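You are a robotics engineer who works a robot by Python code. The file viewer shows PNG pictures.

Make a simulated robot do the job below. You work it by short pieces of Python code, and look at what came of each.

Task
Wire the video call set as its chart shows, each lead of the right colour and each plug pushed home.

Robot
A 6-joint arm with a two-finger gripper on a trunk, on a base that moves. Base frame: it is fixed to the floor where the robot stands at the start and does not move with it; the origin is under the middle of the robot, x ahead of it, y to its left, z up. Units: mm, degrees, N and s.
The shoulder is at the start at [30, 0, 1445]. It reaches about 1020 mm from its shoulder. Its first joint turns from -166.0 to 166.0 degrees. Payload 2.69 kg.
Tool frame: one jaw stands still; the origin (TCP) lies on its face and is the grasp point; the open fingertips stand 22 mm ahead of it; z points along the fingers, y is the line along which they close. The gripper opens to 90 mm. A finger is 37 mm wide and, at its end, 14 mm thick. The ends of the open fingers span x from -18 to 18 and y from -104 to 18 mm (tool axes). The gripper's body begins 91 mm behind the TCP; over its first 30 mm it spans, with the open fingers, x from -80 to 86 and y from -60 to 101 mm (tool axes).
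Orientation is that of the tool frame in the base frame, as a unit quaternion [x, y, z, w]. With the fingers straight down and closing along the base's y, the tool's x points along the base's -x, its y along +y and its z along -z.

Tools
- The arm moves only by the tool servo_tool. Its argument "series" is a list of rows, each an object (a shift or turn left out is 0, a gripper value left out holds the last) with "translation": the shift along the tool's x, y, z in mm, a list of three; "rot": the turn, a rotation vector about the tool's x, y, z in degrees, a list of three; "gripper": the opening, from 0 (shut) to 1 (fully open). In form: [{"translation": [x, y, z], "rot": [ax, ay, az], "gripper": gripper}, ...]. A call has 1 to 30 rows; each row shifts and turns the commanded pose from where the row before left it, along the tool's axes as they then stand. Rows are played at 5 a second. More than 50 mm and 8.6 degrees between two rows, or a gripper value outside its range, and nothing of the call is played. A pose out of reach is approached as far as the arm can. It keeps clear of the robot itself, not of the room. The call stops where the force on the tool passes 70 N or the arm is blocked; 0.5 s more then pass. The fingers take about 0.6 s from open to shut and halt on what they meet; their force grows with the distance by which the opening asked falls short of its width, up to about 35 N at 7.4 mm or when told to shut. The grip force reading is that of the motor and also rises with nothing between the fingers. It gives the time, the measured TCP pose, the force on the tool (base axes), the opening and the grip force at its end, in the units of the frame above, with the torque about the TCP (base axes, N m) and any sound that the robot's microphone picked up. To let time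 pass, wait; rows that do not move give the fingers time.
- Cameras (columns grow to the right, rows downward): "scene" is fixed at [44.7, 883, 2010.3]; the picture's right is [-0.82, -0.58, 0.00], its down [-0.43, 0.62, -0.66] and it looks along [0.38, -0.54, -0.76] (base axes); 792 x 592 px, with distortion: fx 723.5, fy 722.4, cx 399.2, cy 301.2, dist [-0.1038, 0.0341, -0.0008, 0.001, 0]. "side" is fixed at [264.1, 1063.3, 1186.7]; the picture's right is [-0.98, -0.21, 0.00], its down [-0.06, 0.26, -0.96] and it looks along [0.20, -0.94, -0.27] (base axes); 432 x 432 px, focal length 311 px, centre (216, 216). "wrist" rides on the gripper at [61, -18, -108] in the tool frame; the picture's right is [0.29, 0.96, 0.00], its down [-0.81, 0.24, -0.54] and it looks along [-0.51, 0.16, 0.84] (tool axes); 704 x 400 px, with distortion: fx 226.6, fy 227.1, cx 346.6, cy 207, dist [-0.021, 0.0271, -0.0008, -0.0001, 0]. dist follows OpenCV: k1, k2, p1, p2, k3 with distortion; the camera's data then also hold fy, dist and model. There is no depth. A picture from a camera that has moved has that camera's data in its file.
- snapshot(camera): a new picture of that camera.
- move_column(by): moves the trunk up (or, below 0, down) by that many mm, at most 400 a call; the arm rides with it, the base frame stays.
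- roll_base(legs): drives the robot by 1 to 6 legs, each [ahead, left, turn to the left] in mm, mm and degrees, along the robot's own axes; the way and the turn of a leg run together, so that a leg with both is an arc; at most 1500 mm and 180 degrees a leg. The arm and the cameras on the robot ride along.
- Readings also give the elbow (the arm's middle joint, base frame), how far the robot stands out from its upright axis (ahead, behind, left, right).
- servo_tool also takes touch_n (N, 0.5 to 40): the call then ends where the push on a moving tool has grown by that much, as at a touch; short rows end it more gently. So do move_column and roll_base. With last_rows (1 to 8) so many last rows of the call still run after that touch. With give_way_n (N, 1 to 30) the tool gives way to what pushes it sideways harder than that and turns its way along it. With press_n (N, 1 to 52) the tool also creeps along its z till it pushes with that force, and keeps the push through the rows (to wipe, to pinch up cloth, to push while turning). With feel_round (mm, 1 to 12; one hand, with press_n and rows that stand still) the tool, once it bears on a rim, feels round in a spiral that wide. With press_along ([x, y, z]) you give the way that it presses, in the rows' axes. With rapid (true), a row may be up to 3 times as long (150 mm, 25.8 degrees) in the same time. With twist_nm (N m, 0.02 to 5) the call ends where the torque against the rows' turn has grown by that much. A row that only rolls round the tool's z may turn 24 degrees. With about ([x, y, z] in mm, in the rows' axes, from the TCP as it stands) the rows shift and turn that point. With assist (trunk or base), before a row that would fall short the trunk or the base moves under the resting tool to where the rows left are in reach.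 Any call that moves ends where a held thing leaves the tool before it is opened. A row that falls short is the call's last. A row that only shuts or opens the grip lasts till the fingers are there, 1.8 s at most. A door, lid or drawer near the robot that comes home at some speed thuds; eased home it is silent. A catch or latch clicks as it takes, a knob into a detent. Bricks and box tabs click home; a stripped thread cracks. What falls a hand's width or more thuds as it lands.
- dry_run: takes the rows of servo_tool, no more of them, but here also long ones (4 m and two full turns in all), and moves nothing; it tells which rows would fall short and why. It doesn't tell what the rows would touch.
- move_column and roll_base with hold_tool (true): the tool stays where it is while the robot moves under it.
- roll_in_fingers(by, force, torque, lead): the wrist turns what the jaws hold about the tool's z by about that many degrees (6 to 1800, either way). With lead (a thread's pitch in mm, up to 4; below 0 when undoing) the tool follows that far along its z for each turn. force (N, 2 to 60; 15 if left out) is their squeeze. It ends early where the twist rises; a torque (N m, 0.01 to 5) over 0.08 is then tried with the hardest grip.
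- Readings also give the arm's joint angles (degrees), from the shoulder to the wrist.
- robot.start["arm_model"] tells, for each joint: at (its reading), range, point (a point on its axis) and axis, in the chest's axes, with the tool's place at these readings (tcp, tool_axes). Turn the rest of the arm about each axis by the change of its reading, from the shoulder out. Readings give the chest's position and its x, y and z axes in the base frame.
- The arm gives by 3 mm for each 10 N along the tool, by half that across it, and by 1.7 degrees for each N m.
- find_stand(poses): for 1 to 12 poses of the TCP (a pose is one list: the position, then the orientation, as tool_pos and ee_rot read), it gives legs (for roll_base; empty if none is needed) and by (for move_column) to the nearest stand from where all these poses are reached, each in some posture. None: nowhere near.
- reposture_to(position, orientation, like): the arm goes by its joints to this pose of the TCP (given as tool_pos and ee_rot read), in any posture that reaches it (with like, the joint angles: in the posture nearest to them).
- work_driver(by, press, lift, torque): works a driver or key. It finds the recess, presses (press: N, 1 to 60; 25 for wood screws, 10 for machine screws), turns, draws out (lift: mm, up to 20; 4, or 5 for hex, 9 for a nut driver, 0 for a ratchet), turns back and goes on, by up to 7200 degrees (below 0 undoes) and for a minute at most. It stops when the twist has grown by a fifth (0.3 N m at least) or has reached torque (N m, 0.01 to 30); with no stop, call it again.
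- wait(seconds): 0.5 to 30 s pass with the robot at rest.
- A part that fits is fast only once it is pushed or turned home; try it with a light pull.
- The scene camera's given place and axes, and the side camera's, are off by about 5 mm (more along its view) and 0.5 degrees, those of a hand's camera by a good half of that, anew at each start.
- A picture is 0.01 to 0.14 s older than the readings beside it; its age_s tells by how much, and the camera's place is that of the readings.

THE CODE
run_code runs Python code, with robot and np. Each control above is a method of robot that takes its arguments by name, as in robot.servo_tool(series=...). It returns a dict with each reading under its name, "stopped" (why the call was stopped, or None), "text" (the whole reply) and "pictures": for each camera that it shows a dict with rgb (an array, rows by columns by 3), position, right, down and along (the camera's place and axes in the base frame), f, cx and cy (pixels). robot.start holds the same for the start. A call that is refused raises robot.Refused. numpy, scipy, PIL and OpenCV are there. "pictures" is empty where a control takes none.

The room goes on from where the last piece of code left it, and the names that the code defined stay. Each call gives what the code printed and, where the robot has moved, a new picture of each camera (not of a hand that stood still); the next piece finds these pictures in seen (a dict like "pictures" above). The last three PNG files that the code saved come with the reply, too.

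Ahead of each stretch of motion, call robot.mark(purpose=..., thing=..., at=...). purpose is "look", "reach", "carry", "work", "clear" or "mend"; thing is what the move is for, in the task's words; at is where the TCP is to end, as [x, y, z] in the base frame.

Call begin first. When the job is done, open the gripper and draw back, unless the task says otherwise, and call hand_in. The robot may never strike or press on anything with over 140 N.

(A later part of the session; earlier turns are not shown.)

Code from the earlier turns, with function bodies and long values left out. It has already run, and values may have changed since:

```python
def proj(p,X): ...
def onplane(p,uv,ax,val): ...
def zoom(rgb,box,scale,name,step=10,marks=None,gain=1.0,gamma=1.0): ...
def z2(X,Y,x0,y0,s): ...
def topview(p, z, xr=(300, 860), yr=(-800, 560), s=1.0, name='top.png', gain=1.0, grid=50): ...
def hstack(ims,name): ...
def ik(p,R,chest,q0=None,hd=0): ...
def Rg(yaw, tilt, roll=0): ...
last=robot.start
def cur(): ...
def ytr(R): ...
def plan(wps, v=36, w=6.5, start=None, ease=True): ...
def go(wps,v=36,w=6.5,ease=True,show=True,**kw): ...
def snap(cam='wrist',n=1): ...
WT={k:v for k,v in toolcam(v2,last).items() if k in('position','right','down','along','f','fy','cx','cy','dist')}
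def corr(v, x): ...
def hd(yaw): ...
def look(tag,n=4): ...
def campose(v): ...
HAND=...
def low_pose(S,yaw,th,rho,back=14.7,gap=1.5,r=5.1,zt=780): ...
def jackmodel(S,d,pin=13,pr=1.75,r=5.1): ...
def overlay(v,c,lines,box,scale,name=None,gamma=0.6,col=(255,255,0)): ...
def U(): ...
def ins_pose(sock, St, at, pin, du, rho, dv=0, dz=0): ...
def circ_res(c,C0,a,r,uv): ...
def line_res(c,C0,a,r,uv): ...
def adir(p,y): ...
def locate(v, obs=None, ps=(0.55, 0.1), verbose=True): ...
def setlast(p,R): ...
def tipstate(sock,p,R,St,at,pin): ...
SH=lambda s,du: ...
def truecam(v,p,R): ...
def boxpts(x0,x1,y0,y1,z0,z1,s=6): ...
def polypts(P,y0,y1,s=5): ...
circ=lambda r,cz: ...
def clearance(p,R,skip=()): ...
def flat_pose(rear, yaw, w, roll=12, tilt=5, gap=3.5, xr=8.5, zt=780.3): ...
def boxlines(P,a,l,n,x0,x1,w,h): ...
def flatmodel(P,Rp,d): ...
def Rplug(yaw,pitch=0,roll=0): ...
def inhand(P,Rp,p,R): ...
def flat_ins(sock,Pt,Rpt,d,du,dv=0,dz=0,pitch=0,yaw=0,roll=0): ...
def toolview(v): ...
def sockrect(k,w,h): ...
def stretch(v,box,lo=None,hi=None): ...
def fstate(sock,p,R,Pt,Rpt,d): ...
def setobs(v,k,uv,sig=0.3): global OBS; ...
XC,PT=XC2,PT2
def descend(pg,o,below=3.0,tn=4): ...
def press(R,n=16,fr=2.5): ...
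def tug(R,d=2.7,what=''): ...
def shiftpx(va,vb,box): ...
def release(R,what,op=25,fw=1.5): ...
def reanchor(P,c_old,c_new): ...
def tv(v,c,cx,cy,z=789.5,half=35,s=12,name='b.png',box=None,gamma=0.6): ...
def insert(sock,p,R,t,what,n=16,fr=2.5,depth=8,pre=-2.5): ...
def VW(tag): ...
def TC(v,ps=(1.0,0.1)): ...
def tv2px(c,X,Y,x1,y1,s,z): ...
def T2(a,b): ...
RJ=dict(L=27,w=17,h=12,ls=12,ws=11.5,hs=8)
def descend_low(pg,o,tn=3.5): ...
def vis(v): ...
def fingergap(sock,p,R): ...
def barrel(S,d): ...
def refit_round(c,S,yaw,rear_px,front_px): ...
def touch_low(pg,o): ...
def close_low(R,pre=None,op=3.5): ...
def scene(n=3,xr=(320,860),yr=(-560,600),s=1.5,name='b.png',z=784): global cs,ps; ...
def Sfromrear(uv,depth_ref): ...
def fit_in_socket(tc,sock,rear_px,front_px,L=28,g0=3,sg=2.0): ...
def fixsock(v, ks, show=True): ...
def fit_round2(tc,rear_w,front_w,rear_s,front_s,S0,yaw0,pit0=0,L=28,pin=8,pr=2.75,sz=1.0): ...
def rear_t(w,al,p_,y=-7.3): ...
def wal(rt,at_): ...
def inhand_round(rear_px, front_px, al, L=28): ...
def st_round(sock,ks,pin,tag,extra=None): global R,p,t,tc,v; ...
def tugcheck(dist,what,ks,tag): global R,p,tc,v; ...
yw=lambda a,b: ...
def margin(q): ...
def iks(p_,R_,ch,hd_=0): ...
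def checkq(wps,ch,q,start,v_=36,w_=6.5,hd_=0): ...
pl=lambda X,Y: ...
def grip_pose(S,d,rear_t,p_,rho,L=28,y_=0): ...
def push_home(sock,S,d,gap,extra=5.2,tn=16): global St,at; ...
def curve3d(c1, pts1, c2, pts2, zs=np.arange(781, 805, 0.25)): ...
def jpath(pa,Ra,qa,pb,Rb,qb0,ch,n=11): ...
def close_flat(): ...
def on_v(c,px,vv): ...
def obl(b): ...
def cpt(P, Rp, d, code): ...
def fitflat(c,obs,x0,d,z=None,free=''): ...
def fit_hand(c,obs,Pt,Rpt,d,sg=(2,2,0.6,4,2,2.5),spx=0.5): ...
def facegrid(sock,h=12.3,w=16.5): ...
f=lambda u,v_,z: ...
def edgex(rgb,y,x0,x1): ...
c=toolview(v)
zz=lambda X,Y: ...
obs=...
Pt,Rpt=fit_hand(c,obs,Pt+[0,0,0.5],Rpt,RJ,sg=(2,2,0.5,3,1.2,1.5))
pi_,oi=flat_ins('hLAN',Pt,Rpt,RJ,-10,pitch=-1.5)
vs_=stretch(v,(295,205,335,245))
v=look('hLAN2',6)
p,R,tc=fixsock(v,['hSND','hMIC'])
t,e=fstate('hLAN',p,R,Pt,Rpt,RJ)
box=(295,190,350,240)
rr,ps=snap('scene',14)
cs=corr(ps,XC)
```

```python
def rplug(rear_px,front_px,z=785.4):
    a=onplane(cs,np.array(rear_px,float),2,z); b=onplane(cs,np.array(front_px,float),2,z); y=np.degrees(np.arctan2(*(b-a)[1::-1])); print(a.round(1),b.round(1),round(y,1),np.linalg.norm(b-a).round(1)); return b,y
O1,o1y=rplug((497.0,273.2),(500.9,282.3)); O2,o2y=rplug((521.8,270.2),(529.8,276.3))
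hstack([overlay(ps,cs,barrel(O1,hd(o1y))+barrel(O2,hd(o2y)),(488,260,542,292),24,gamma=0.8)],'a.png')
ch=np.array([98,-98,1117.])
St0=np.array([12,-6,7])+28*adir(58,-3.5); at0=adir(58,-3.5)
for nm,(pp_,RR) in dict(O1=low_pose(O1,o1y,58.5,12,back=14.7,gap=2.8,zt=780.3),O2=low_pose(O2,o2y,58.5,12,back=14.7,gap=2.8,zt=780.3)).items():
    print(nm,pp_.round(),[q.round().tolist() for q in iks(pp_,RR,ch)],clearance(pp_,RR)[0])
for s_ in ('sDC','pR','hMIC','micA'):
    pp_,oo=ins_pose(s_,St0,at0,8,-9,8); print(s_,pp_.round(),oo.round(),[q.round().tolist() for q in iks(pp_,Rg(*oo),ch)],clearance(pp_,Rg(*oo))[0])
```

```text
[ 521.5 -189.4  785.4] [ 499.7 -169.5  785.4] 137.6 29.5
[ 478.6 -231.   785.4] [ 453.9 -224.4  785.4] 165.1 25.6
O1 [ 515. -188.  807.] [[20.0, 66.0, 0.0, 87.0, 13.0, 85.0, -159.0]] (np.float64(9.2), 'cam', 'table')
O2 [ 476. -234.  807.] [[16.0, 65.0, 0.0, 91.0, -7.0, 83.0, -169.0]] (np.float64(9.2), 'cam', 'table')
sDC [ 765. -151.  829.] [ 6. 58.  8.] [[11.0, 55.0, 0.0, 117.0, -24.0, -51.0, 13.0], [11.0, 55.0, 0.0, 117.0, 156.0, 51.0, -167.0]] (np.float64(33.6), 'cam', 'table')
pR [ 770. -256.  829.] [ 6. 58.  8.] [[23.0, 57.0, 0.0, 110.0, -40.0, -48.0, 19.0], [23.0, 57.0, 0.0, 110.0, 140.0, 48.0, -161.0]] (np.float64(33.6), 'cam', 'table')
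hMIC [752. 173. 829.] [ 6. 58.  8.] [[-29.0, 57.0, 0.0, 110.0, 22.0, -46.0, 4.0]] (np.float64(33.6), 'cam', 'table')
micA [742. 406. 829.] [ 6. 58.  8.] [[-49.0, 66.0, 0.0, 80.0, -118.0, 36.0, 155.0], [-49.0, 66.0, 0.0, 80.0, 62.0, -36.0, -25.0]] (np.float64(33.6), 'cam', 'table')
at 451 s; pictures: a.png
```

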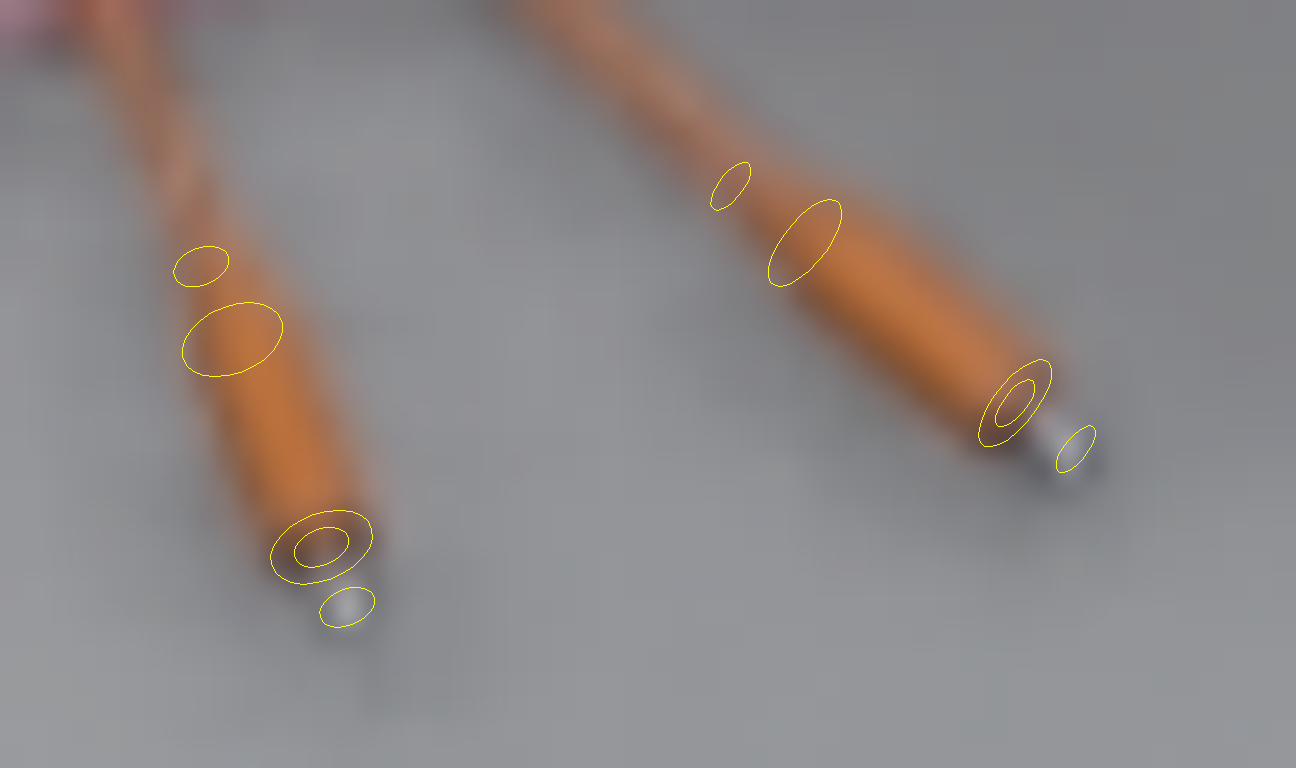

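```python
q0=np.array(last['joint angles'],float); ch=np.array(last['chest position'],float)
pg,Rl=low_pose(O1,o1y,58.5,12,back=14.7,gap=2.8,zt=780.3); o=(o1y,58.5,12)
w=[(p+[-12,0,26],(4,7,14)),([700,-90,890],(35,18,13)),([590,-170,880],(95,42,12)),(pg+[12,-8,40],(130,56,12)),(pg+[0,0,16],o)]
q=checkq(w,ch,q0,(p,R),v_=42,w_=8)
print('carry')
for rho in (8,12,16):
    pp_,oo=ins_pose('sDC',St0,at0,8,-9,rho); print(rho,ik(pp_,Rg(*oo),ch,[11,55,0,117,156,51,-167])[0].round())
    S_=PT['sDC']-1*U(); pd_,od=grip_pose(S_,U(),(5.5,-7.5,8.0),54,rho,y_=-3); print('  deep',ik(pd_,Rg(*od),ch,[11,55,0,117,156,51,-167])[0].round())
pp_,oo=ins_pose('sDC',St0,at0,8,-9,12)
w2=[(pg+[0,0,25],o),([580,-190,870],(100,58,14)),([670,-175,860],(45,58,16)),(pp_-[20,0,-3],oo),(pp_,oo)]
q=checkq(w2,ch,q,(pg,Rl),v_=42,w_=8)
```

```text
0 [774. -44. 850.   4.   7.  14.] [  0.  52.   0.  86.  24.  38. -21.] 0.0 (np.float64(15.9), 'finger', 'boxes')
1 [750. -50. 872.   9.   9.  14.] [  1.  47.   0.  93.  26.  36. -30.] 0.0 (np.float64(39.9), 'finger', 'boxes')
2 [734. -61. 881.  16.  11.  14.] [  3.  45.   0.  97.  29.  35. -41.] 0.0 (np.float64(52.8), 'finger', 'boxes')
3 [721. -73. 887.  24.  14.  13.] [  4.  43.   0. 100.  33.  35. -53.] 0.0 (np.float64(62.0), 'finger', 'boxes')
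4 [708. -84. 889.  31.  16.  13.] [  6.  42.   0. 102.  36.  36. -65.] 0.0 (np.float64(69.9), 'finger', 'boxes')
5 [694. -94. 890.  38.  19.  13.] [  9.  41.   0. 104.  40.  37. -77.] 0.0 (np.float64(78.0), 'finger', 'boxes')
6 [ 680. -104.  890.   45.   22.   13.] [ 11.  41.   0. 106.  42.  39. -88.] 0.0 (np.float64(86.4), 'finger', 'boxes')
7 [ 667. -115.  889.   52.   25.   13.] [ 13.  41.   0. 107.  44.  42. -98.] 0.0 (np.float64(94.8), 'finger', 'boxes')
8 [ 654. -125.  888.   59.   27.   12.] [  16.   42.    0.  107.   44.   45. -107.] 0.0 (np.float64(103.4), 'finger', 'boxes')
9 [ 641. -135.  887.   66.   30.   12.] [  18.   43.    0.  106.   44.   49. -115.] 0.0 (np.float64(109.6), 'finger', 'table')
10 [ 628. -145.  886.   73.   33.   12.] [  20.   44.    0.  105.   42.   53. -122.] 0.0 (np.float64(106.8), 'finger', 'table')
11 [ 616. -154.  884.   80.   36.   12.] [  21.   45.    0.  104.   40.   58. -128.] 0.0 (np.float64(103.7), 'finger', 'table')
12 [ 603. -162.  882.   87.   39.   12.] [  23.   47.    0.  102.   37.   63. -133.] 0.0 (np.float64(100.3), 'finger', 'table')
13 [ 591. -170.  880.   95.   42.   12.] [  24.   49.    0.  100.   34.   67. -137.] 0.0 (np.float64(96.6), 'finger', 'table')
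14 [ 578. -177.  877.  102.   45.   12.] [  24.   51.    0.   98.   31.   72. -141.] 0.0 (np.float64(92.1), 'finger', 'table')
15 [ 565. -184.  873.  109.   48.   12.] [  24.   53.    0.   95.   27.   76. -145.] 0.0 (np.float64(85.7), 'finger', 'table')
16 [ 552. -190.  866.  116.   51.   12.] [  24.   56.    0.   93.   24.   80. -149.] 0.0 (np.float64(77.5), 'finger', 'table')
17 [ 539. -194.  858.  123.   53.   12.] [  24.   58.    0.   91.   20.   83. -153.] 0.0 (np.float64(67.3), 'finger', 'table')
18 [ 527. -196.  847.  130.   56.   12.] [  23.   61.    0.   90.   16.   85. -156.] 0.0 (np.float64(55.0), 'finger', 'table')
19 [ 518. -191.  831.  135.   58.   12.] [  21.   63.    0.   88.   14.   86. -158.] 0.0 (np.float64(34.9), 'cam', 'table')
20 [ 515. -188.  823.  138.   58.   12.] [  20.   64.    0.   88.   13.   86. -159.] 0.0 (np.float64(25.2), 'cam', 'table')
carry
8 [  11.   55.    0.  117.  156.   51. -167.]
  deep [  10.   54.    0.  114.  154.   44. -164.]
12 [  13.   55.    0.  116.  152.   52. -161.]
  deep [  12.   55.    0.  113.  150.   45. -158.]
16 [  14.   56.    0.  116.  148.   53. -156.]
  deep [  13.   55.    0.  113.  146.   46. -153.]
0 [ 515. -188.  827.  138.   58.   12.] [  20.   64.    0.   88.   13.   86. -159.] 0.0 (np.float64(29.5), 'cam', 'table')
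1 [ 526. -189.  852.  132.   58.   12.] [  22.   61.    0.   89.   16.   88. -156.] 0.0 (np.float64(54.4), 'cam', 'table')
2 [ 539. -189.  860.  124.   58.   13.] [  24.   60.    0.   89.   21.   88. -153.] 0.0 (np.float64(62.8), 'cam', 'table')
3 [ 552. -189.  865.  116.   58.   13.] [  25.   60.    0.   89.   26.   87. -149.] 0.0 (np.float64(68.0), 'cam', 'table')
4 [ 566. -190.  869.  108.   58.   14.] [  27.   59.    0.   90.   31.   85. -146.] 0.0 (np.float64(71.1), 'cam', 'table')
5 [ 579. -190.  870.  101.   58.   14.] [  28.   59.    0.   91.   35.   83. -144.] 0.0 (np.float64(72.4), 'cam', 'table')
6 [ 591. -190.  870.   93.   58.   14.] [  30.   58.    0.   93.   41.   80. -141.] 0.0 (np.float64(72.1), 'cam', 'table')
7 [ 604. -188.  869.   85.   58.   15.] [  31.   57.    0.   95.   46.   77. -140.] 0.0 (np.float64(71.2), 'cam', 'table')
8 [ 616. -187.  868.   78.   58.   15.] [  31.   56.    0.   98.   52.   74. -139.] 0.0 (np.float64(69.9), 'cam', 'table')
9 [ 628. -184.  867.   70.   58.   15.] [  32.   55.    0.  101.   59.   70. -138.] 0.0 (np.float64(68.3), 'cam', 'table')
10 [ 641. -182.  865.   62.   58.   16.] [  31.   55.    0.  104.   66.   66. -139.] 0.0 (np.float64(66.3), 'cam', 'table')
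11 [ 653. -179.  863.   55.   58.   16.] [  31.   54.    0.  107.   74.   63. -140.] 0.0 (np.float64(64.2), 'cam', 'table')
12 [ 667. -176.  861.   47.   58.   16.] [  30.   53.    0.  110.   84.   60. -142.] 0.0 (np.float64(62.0), 'cam', 'table')
13 [ 679. -172.  858.   39.   58.   16.] [  28.   52.    0.  114.   94.   57. -145.] 0.0 (np.float64(59.3), 'cam', 'table')
14 [ 688. -168.  854.   31.   58.   15.] [  26.   52.    0.  117.  106.   56. -150.] 0.0 (np.float64(55.9), 'cam', 'table')
15 [ 697. -163.  850.   24.   58.   14.] [  24.   52.    0.  120.  120.   55. -155.] 0.0 (np.float64(51.9), 'cam', 'table')
16 [ 707. -159.  845.   16.   58.   13.] [  20.   52.    0.  123.  133.   56. -160.] 0.0 (np.float64(46.9), 'cam', 'table')
17 [ 725. -153.  838.    9.   59.   12.] [  15.   53.    0.  123.  147.   56. -163.] 0.0 (np.float64(39.9), 'cam', 'table')
18 [ 753. -152.  831.    6.   59.   12.] [  13.   55.    0.  118.  152.   53. -162.] 0.0 (np.float64(32.7), 'cam', 'table')
19 [ 766. -152.  829.    6.   59.   12.] [  13.   55.    0.  116.  152.   52. -161.] 0.0 (np.float64(31.0), 'cam', 'table')
at 451 s; pictures: none, as the robot has not moved
```

```python
import inspect
print(cur())
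```

```text
(array([781.25, -44.06, 831.16]), array([[-0.99, -0.05,  0.1 ],
       [-0.03,  0.97,  0.24],
       [-0.11,  0.24, -0.96]]))
at 451 s; pictures: none, as the robot has not moved
```

```python
scene(6,(330,860),(-500,450),1.4)
from PIL import Image
Image.fromarray(ps['rgb'].astype(np.uint8)).resize((1584,1184),Image.LANCZOS).save('a.png')
```

```text
at 451 s; pictures: b.png, a.png
```

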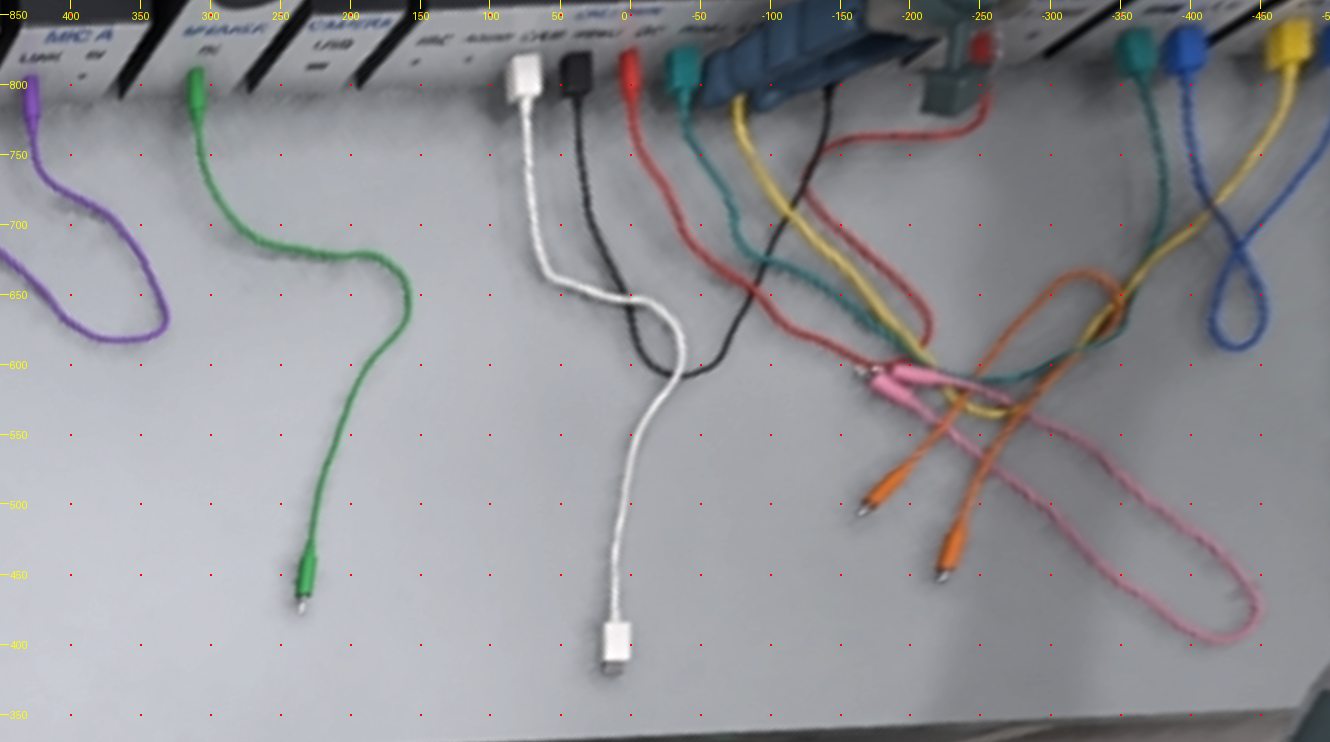

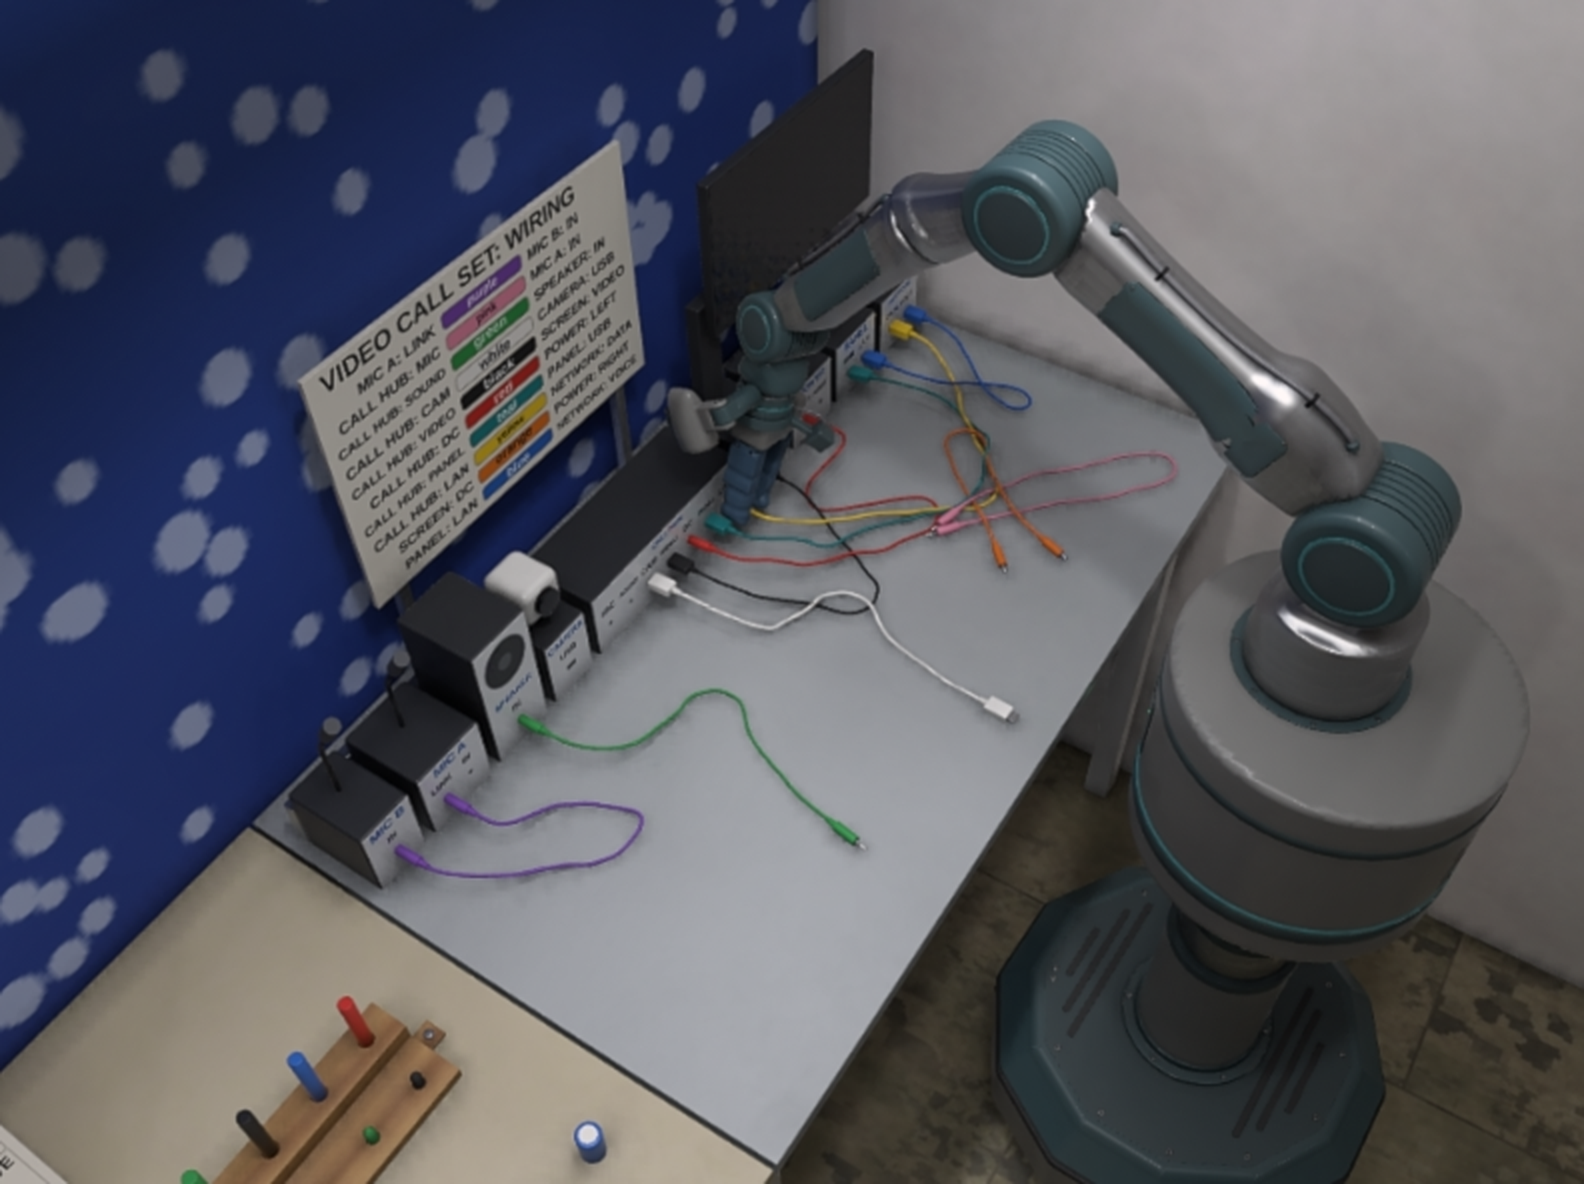

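```python
print(p,ytr(R),O1,o1y,pg,o)
setlast(p,R); r=release(R,'yellow plug in CALL HUB: LAN',op=25,fw=1.2)
v=look('ylan_rel'); p,R=campose(v); setlast(p,R); print(p,ytr(R))
w=[(p+[-12,0,26],(4,7,14)),([700,-90,890],(35,18,13),16),([590,-170,880],(95,42,12)),(pg+[12,-8,40],(130,56,12)),(pg+[0,0,16],o)]
rows,Q=plan(w,42,8); print(len(rows))
Image.fromarray(v['rgb'].astype(np.uint8)).resize((1408,800),Image.LANCZOS).save('a.png')
```

```text
[781.25 -44.06 831.16] [ 3.11  6.6  13.91] [ 499.73 -169.5   785.4 ] 137.6317808483802 [ 515.   -188.06  806.97] (np.float64(137.6317808483802), 58.5, 12)
t 452.0 pos [779.6, -44.4, 831.2] ytr [ 3.24  6.64 13.97] F [0.4, 2.1, 0.7] T [0.04, -0.05, 0.03] w 24.6 ff 0.1 stop None
   q [0.3, 54.4, 0.0, 84.6, 23.9, 37.3, -21.4]
   > joints allow a turn about the tool's z of: [190.0, -150.0]
[779.56 -44.67 831.31] [ 3.01  6.57 13.96]
21
at 452 s; pictures: scene, wrist, side, a.png
```

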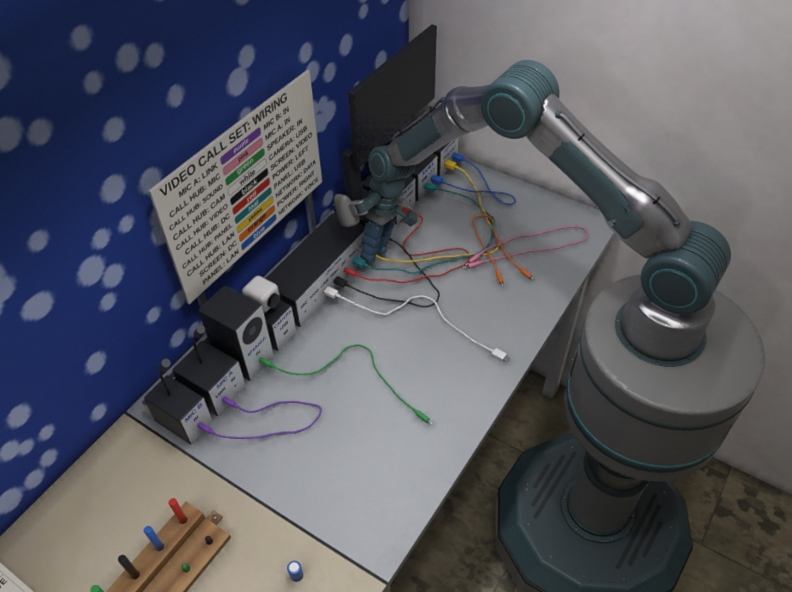

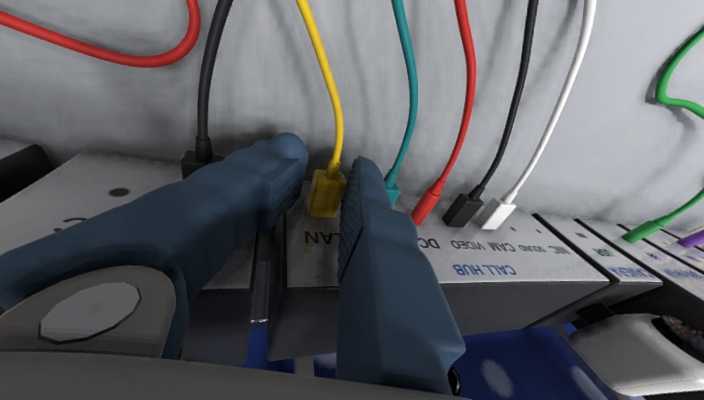

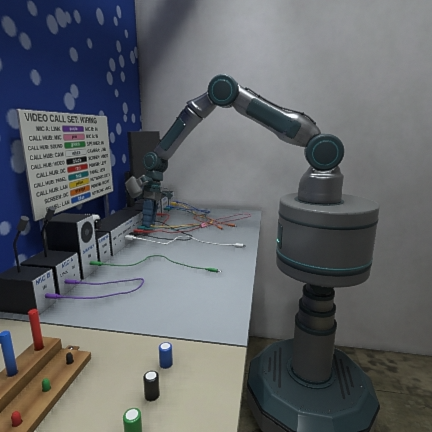

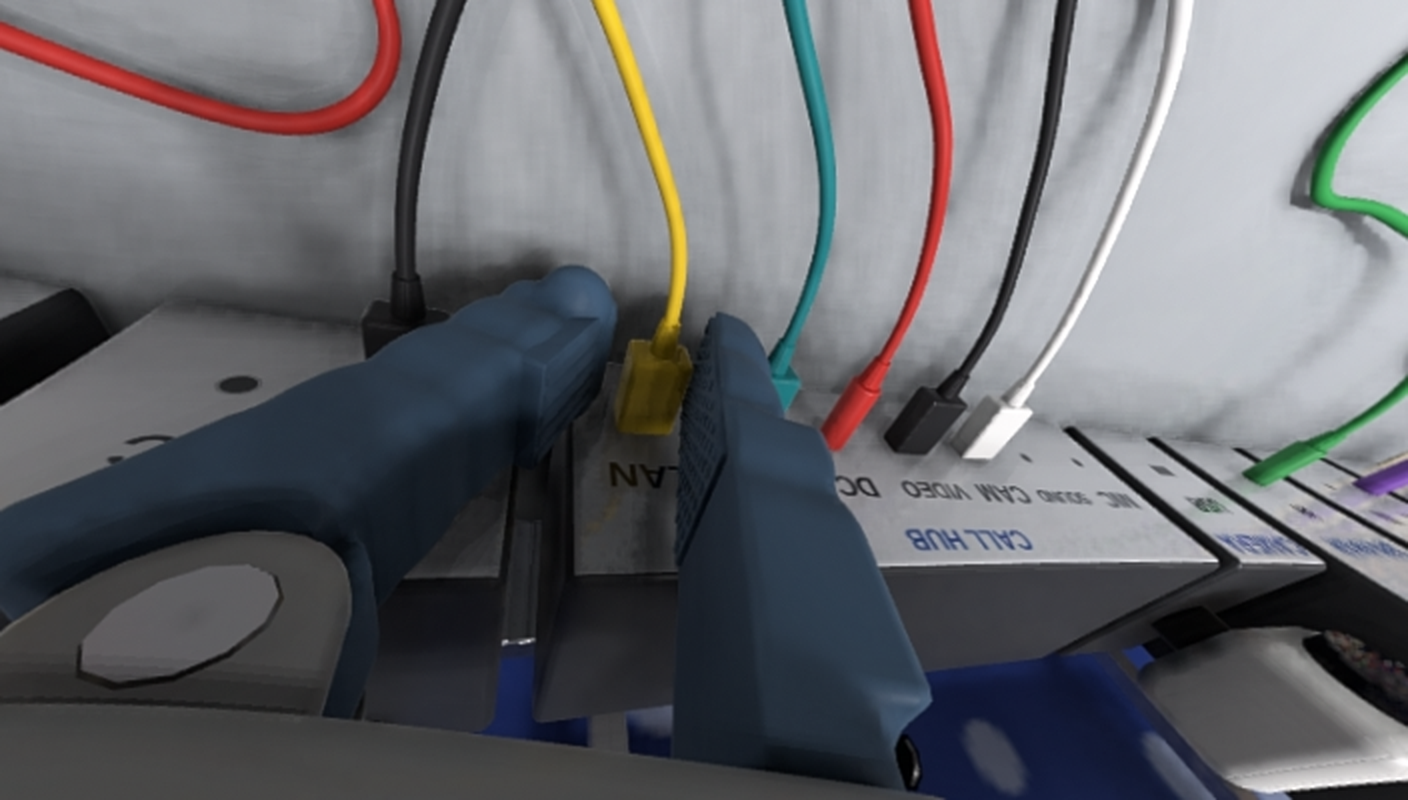

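```python
robot.mark(purpose='reach',thing='orange lead, first plug',at=pg.tolist())
r=go(w,42,8)
v=look('o1_pre'); c=corr(v,XC)
d=hd(o1y)
print(proj(c,O1-28*d),proj(c,O1))
uv=proj(c,O1).astype(int)
overlay(v,c,jackmodel(O1,d,8,2.75,5.1),(uv[0]-40,uv[1]-50,uv[0]+40,uv[1]+25),11,'a.png',gamma=0.7)
```

```text
t 457.3 pos [515.7, -186.5, 823.3] ytr [137.69  58.61  12.09] F [0.4, 0.0, 0.9] T [-0.02, 0.02, 0.02] w 15.4 ff 0.1 stop None
   q [20.1, 63.9, 0.0, 88.1, 12.6, 86.4, -159.1]
   > joints allow a turn about the tool's z of: [330.0, -10.0]
   rows 21 err [0.7  1.56 0.33] [0.06 0.11 0.09]
[346.19 126.05] [339.62 139.87]
at 457 s; pictures: scene, wrist, side, a.png
```

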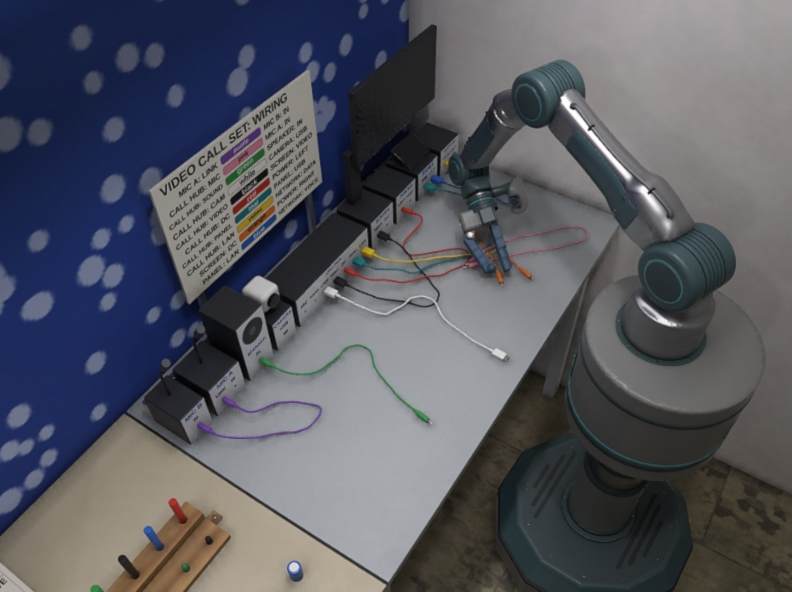

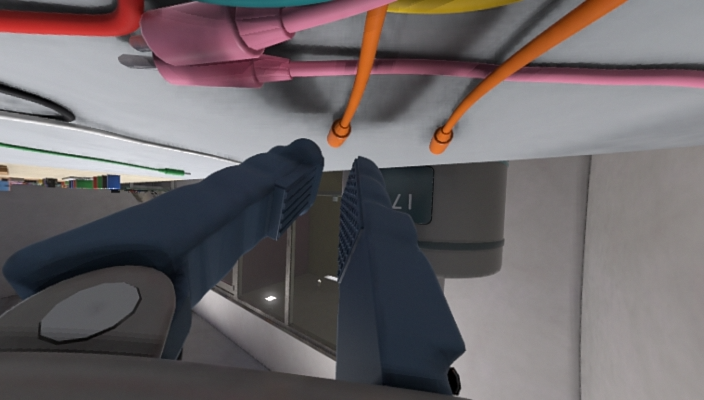

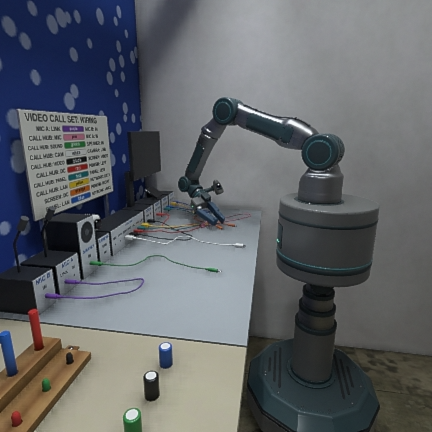

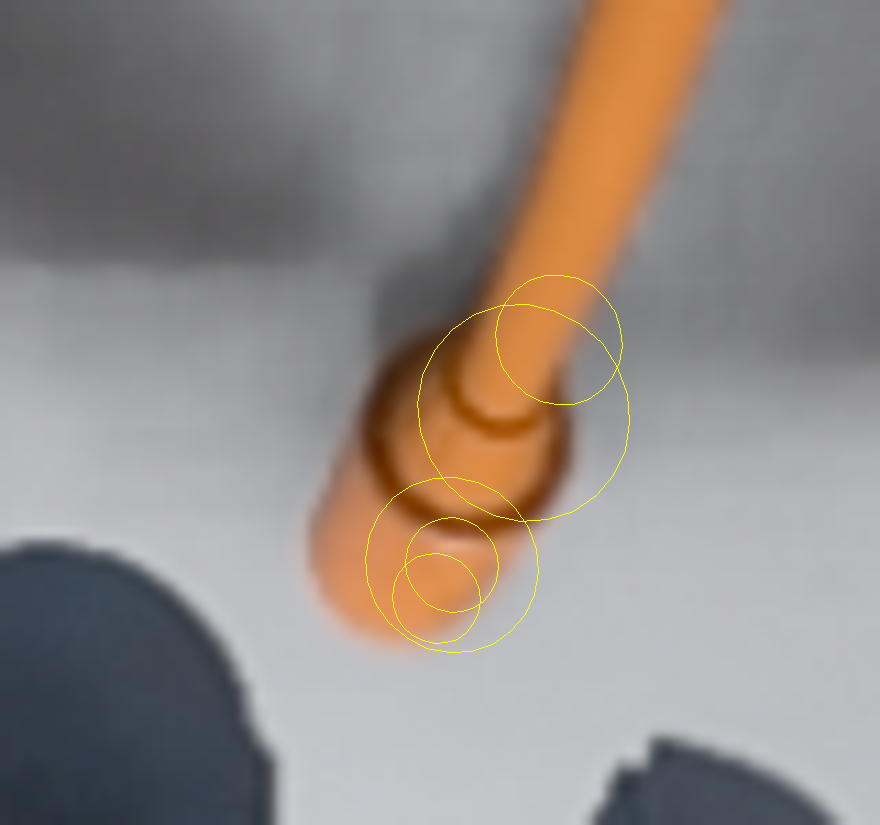

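```python
rp=z2(468,432,299,89,11); fp=z2(395,561,299,89,11); print(rp,fp)
S1,y1=refit_round(c,O1,o1y,rp,fp)
S2_,d2,x=fit_round2(c,rp,fp,None,proj(cs,O1),O1,o1y)
print(c['position']); print(HAND)
for th in (58.5,56,54,52):
    pg_,R_=low_pose(S1,y1,th,12,back=14.7,gap=2.8,zt=780.3)
    print(th,pg_.round(1),(pg_+R_@WT['position']).round(1),clearance(pg_,R_))
rr,psd=snap('side',6); zoom(psd['rgb'],(170,175,260,235),12,'a.png')
rr,ps=snap('scene',6); zoom(ps['rgb'],(440,170,560,300),8,'b.png')
```

```text
(341.04545454545456, 127.77272727272728) (334.4090909090909, 139.5)
rear [ 522.22 -186.39  786.52] front [ 502.01 -167.    785.43] yaw 136.18732655065577
S [ 500.77 -167.16  785.41] yaw,pitch [136.2   2.1] cam shift [-0.53 -0.62  0.19] res [ 0.  -0.   0.2  0.1  0.  -0.5 -0.6  0.2 -1.3  0.6]
[ 619.01 -255.84  824.2 ]
{'F+': (18.5, 0, 22), 'F-': (-18.5, 0, 22), 'cam1': (86, -18, -119), 'cam1b': (83, -30, -119), 'cam2': (72, -30, -101), 'cam2b': (72, -6, -101), 'body': (24, -60, -91), 'body2': (24, -60, -125), 'wrist': (45, -50, -238), 'grey': (-3, 90, -118)}
58.5 [ 516.8 -185.9  807. ] [ 618.9 -257.7  806.9] [(np.float64(9.2), 'cam', 'table'), (np.float64(13.6), 'finger', 'table'), (np.float64(41.0), 'body', 'table')]
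56 [ 516.  -185.1  807.3] [ 618.7 -255.8  812.5] [(np.float64(15.4), 'finger', 'table'), (np.float64(15.8), 'cam', 'table'), (np.float64(45.2), 'body', 'table')]
54 [ 515.3 -184.4  807.6] [ 618.3 -254.2  816.9] [(np.float64(16.9), 'finger', 'table'), (np.float64(21.1), 'cam', 'table'), (np.float64(48.4), 'body', 'table')]
52 [ 514.7 -183.6  807.8] [ 617.9 -252.5  821.3] [(np.float64(18.3), 'finger', 'table'), (np.float64(25.7), 'cam', 'table'), (np.float64(51.6), 'body', 'table')]
at 457 s; pictures: a.png, b.png
```

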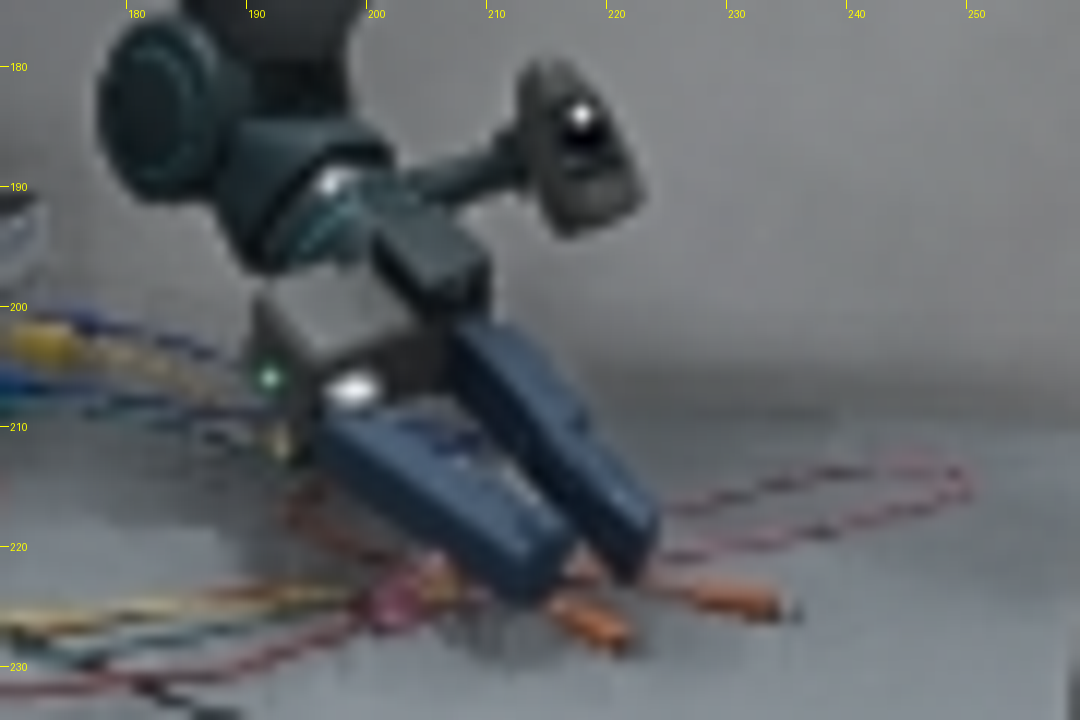

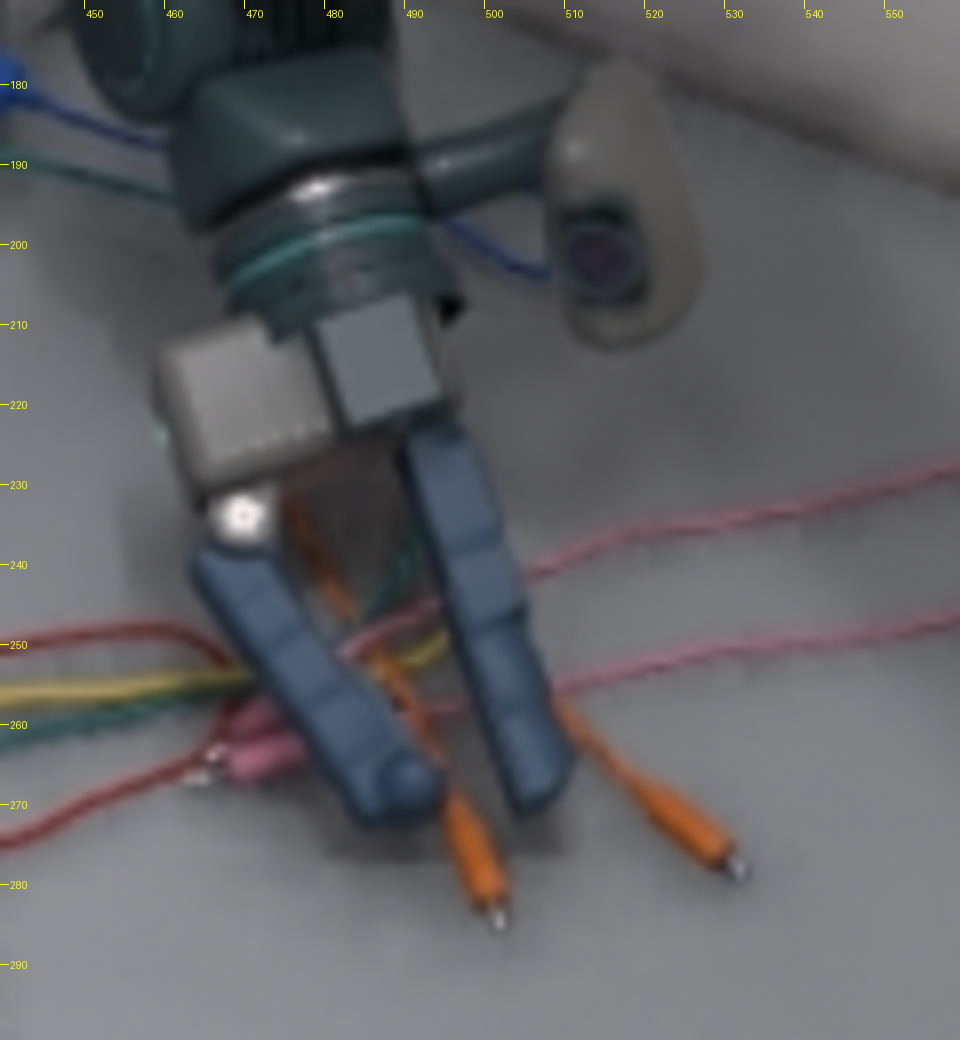

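```python
S=np.array([501.4,-166.9,785.4]); yw=136.2
pg,Rl=low_pose(S,yw,56.5,12,back=14.7,gap=2.8,zt=780.3); o=(yw,56.5,12)
setlast(campose(v)[0],cur()[1])
robot.mark(purpose='reach',thing='orange lead, first plug',at=pg.tolist())
r=touch_low(pg,o); print(pg)
v=look('o1_low'); c=toolview(v); p,R=campose(v); print(p,ytr(R))
zoom(v['rgb'],(290,125,390,200),10,'a.png')
```

```text
t 460.0 pos [517.3, -185.0, 805.2] ytr [136.16  56.45  11.74] F [-0.2, 0.3, 1.0] T [0.03, -0.04, 0.01] w 15.1 ff 0.1 stop stopped in row 11: the force on the tool changed by as much as was asked; the commanded pose now lies on the row's line, as far along as the tool got
   q [20.1, 64.8, 0.0, 88.5, 13.4, 82.9, -159.0]
   > joints allow a turn about the tool's z of: [330.0, -10.0]
   > stopped in row 11: the force on the tool changed by as much as was asked; the commanded pose now lies on the row's line, as far along as the tool got
[ 515.55 -185.13  807.27]
[ 515.76 -185.21  805.31] [136.25  56.47  11.68]
at 460 s; pictures: scene, wrist, side, a.png
```

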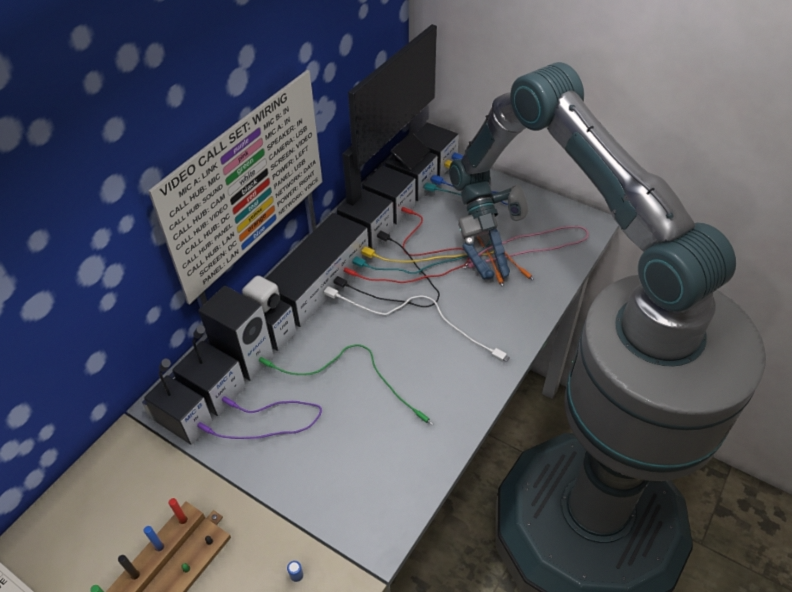

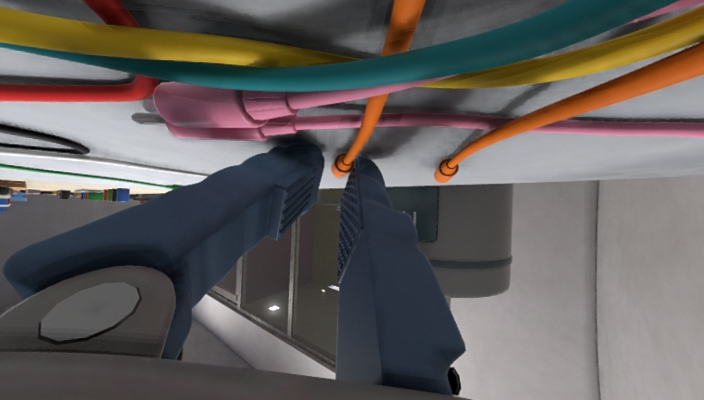

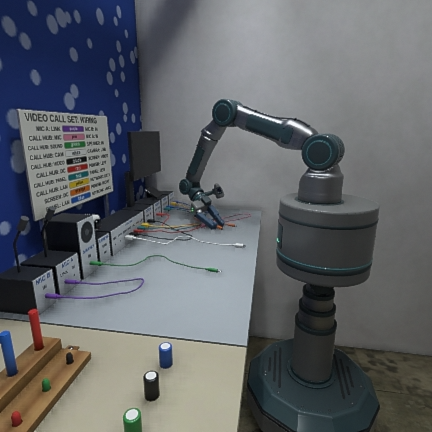

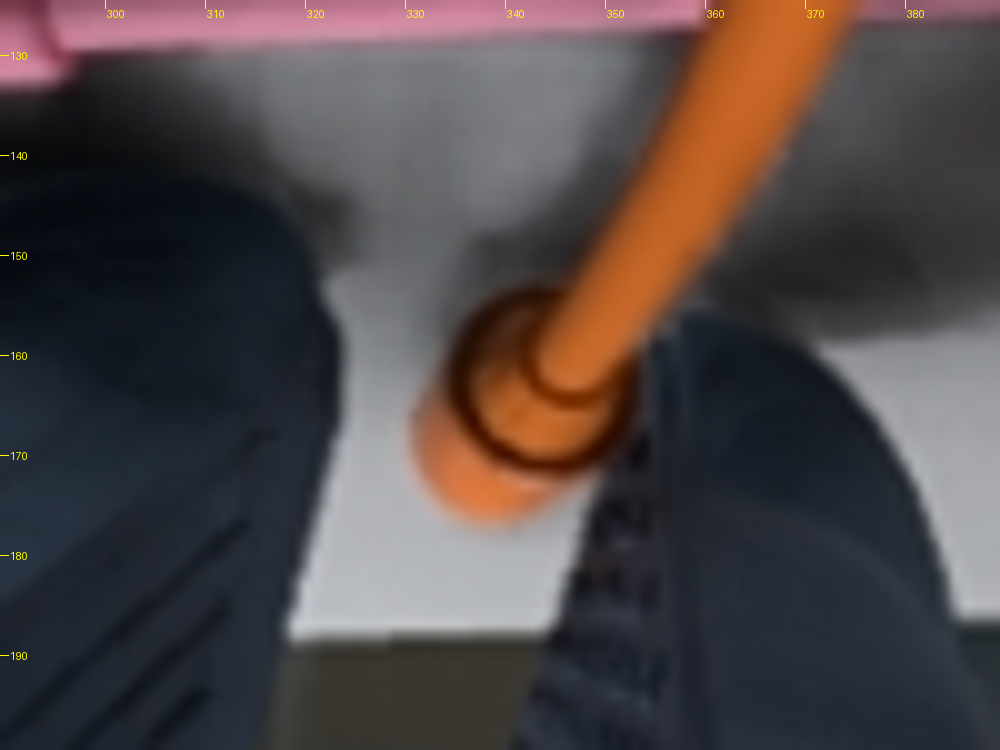

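```python
r=close_low(R)
v=look('o1_closed'); c=toolview(v); p,R=campose(v); print(p,ytr(R))
zoom(v['rgb'],(300,135,380,195),12,'a.png')
```

```text
t 461.5 pos [515.1, -184.0, 804.7] ytr [136.11  56.43  12.18] F [-1.6, -2.1, 7.3] T [0.0, 0.07, -0.01] w 8.4 ff 25.3 stop None
   q [20.0, 65.0, 0.0, 88.3, 13.3, 83.1, -158.4]
   > mean force: [0.26, -0.82, 7.46]
   > joints allow a turn about the tool's z of: [330.0, -10.0]
[ 515.52 -184.37  804.15] [136.09  56.43  12.32]
at 462 s; pictures: scene, wrist, side, a.png
```

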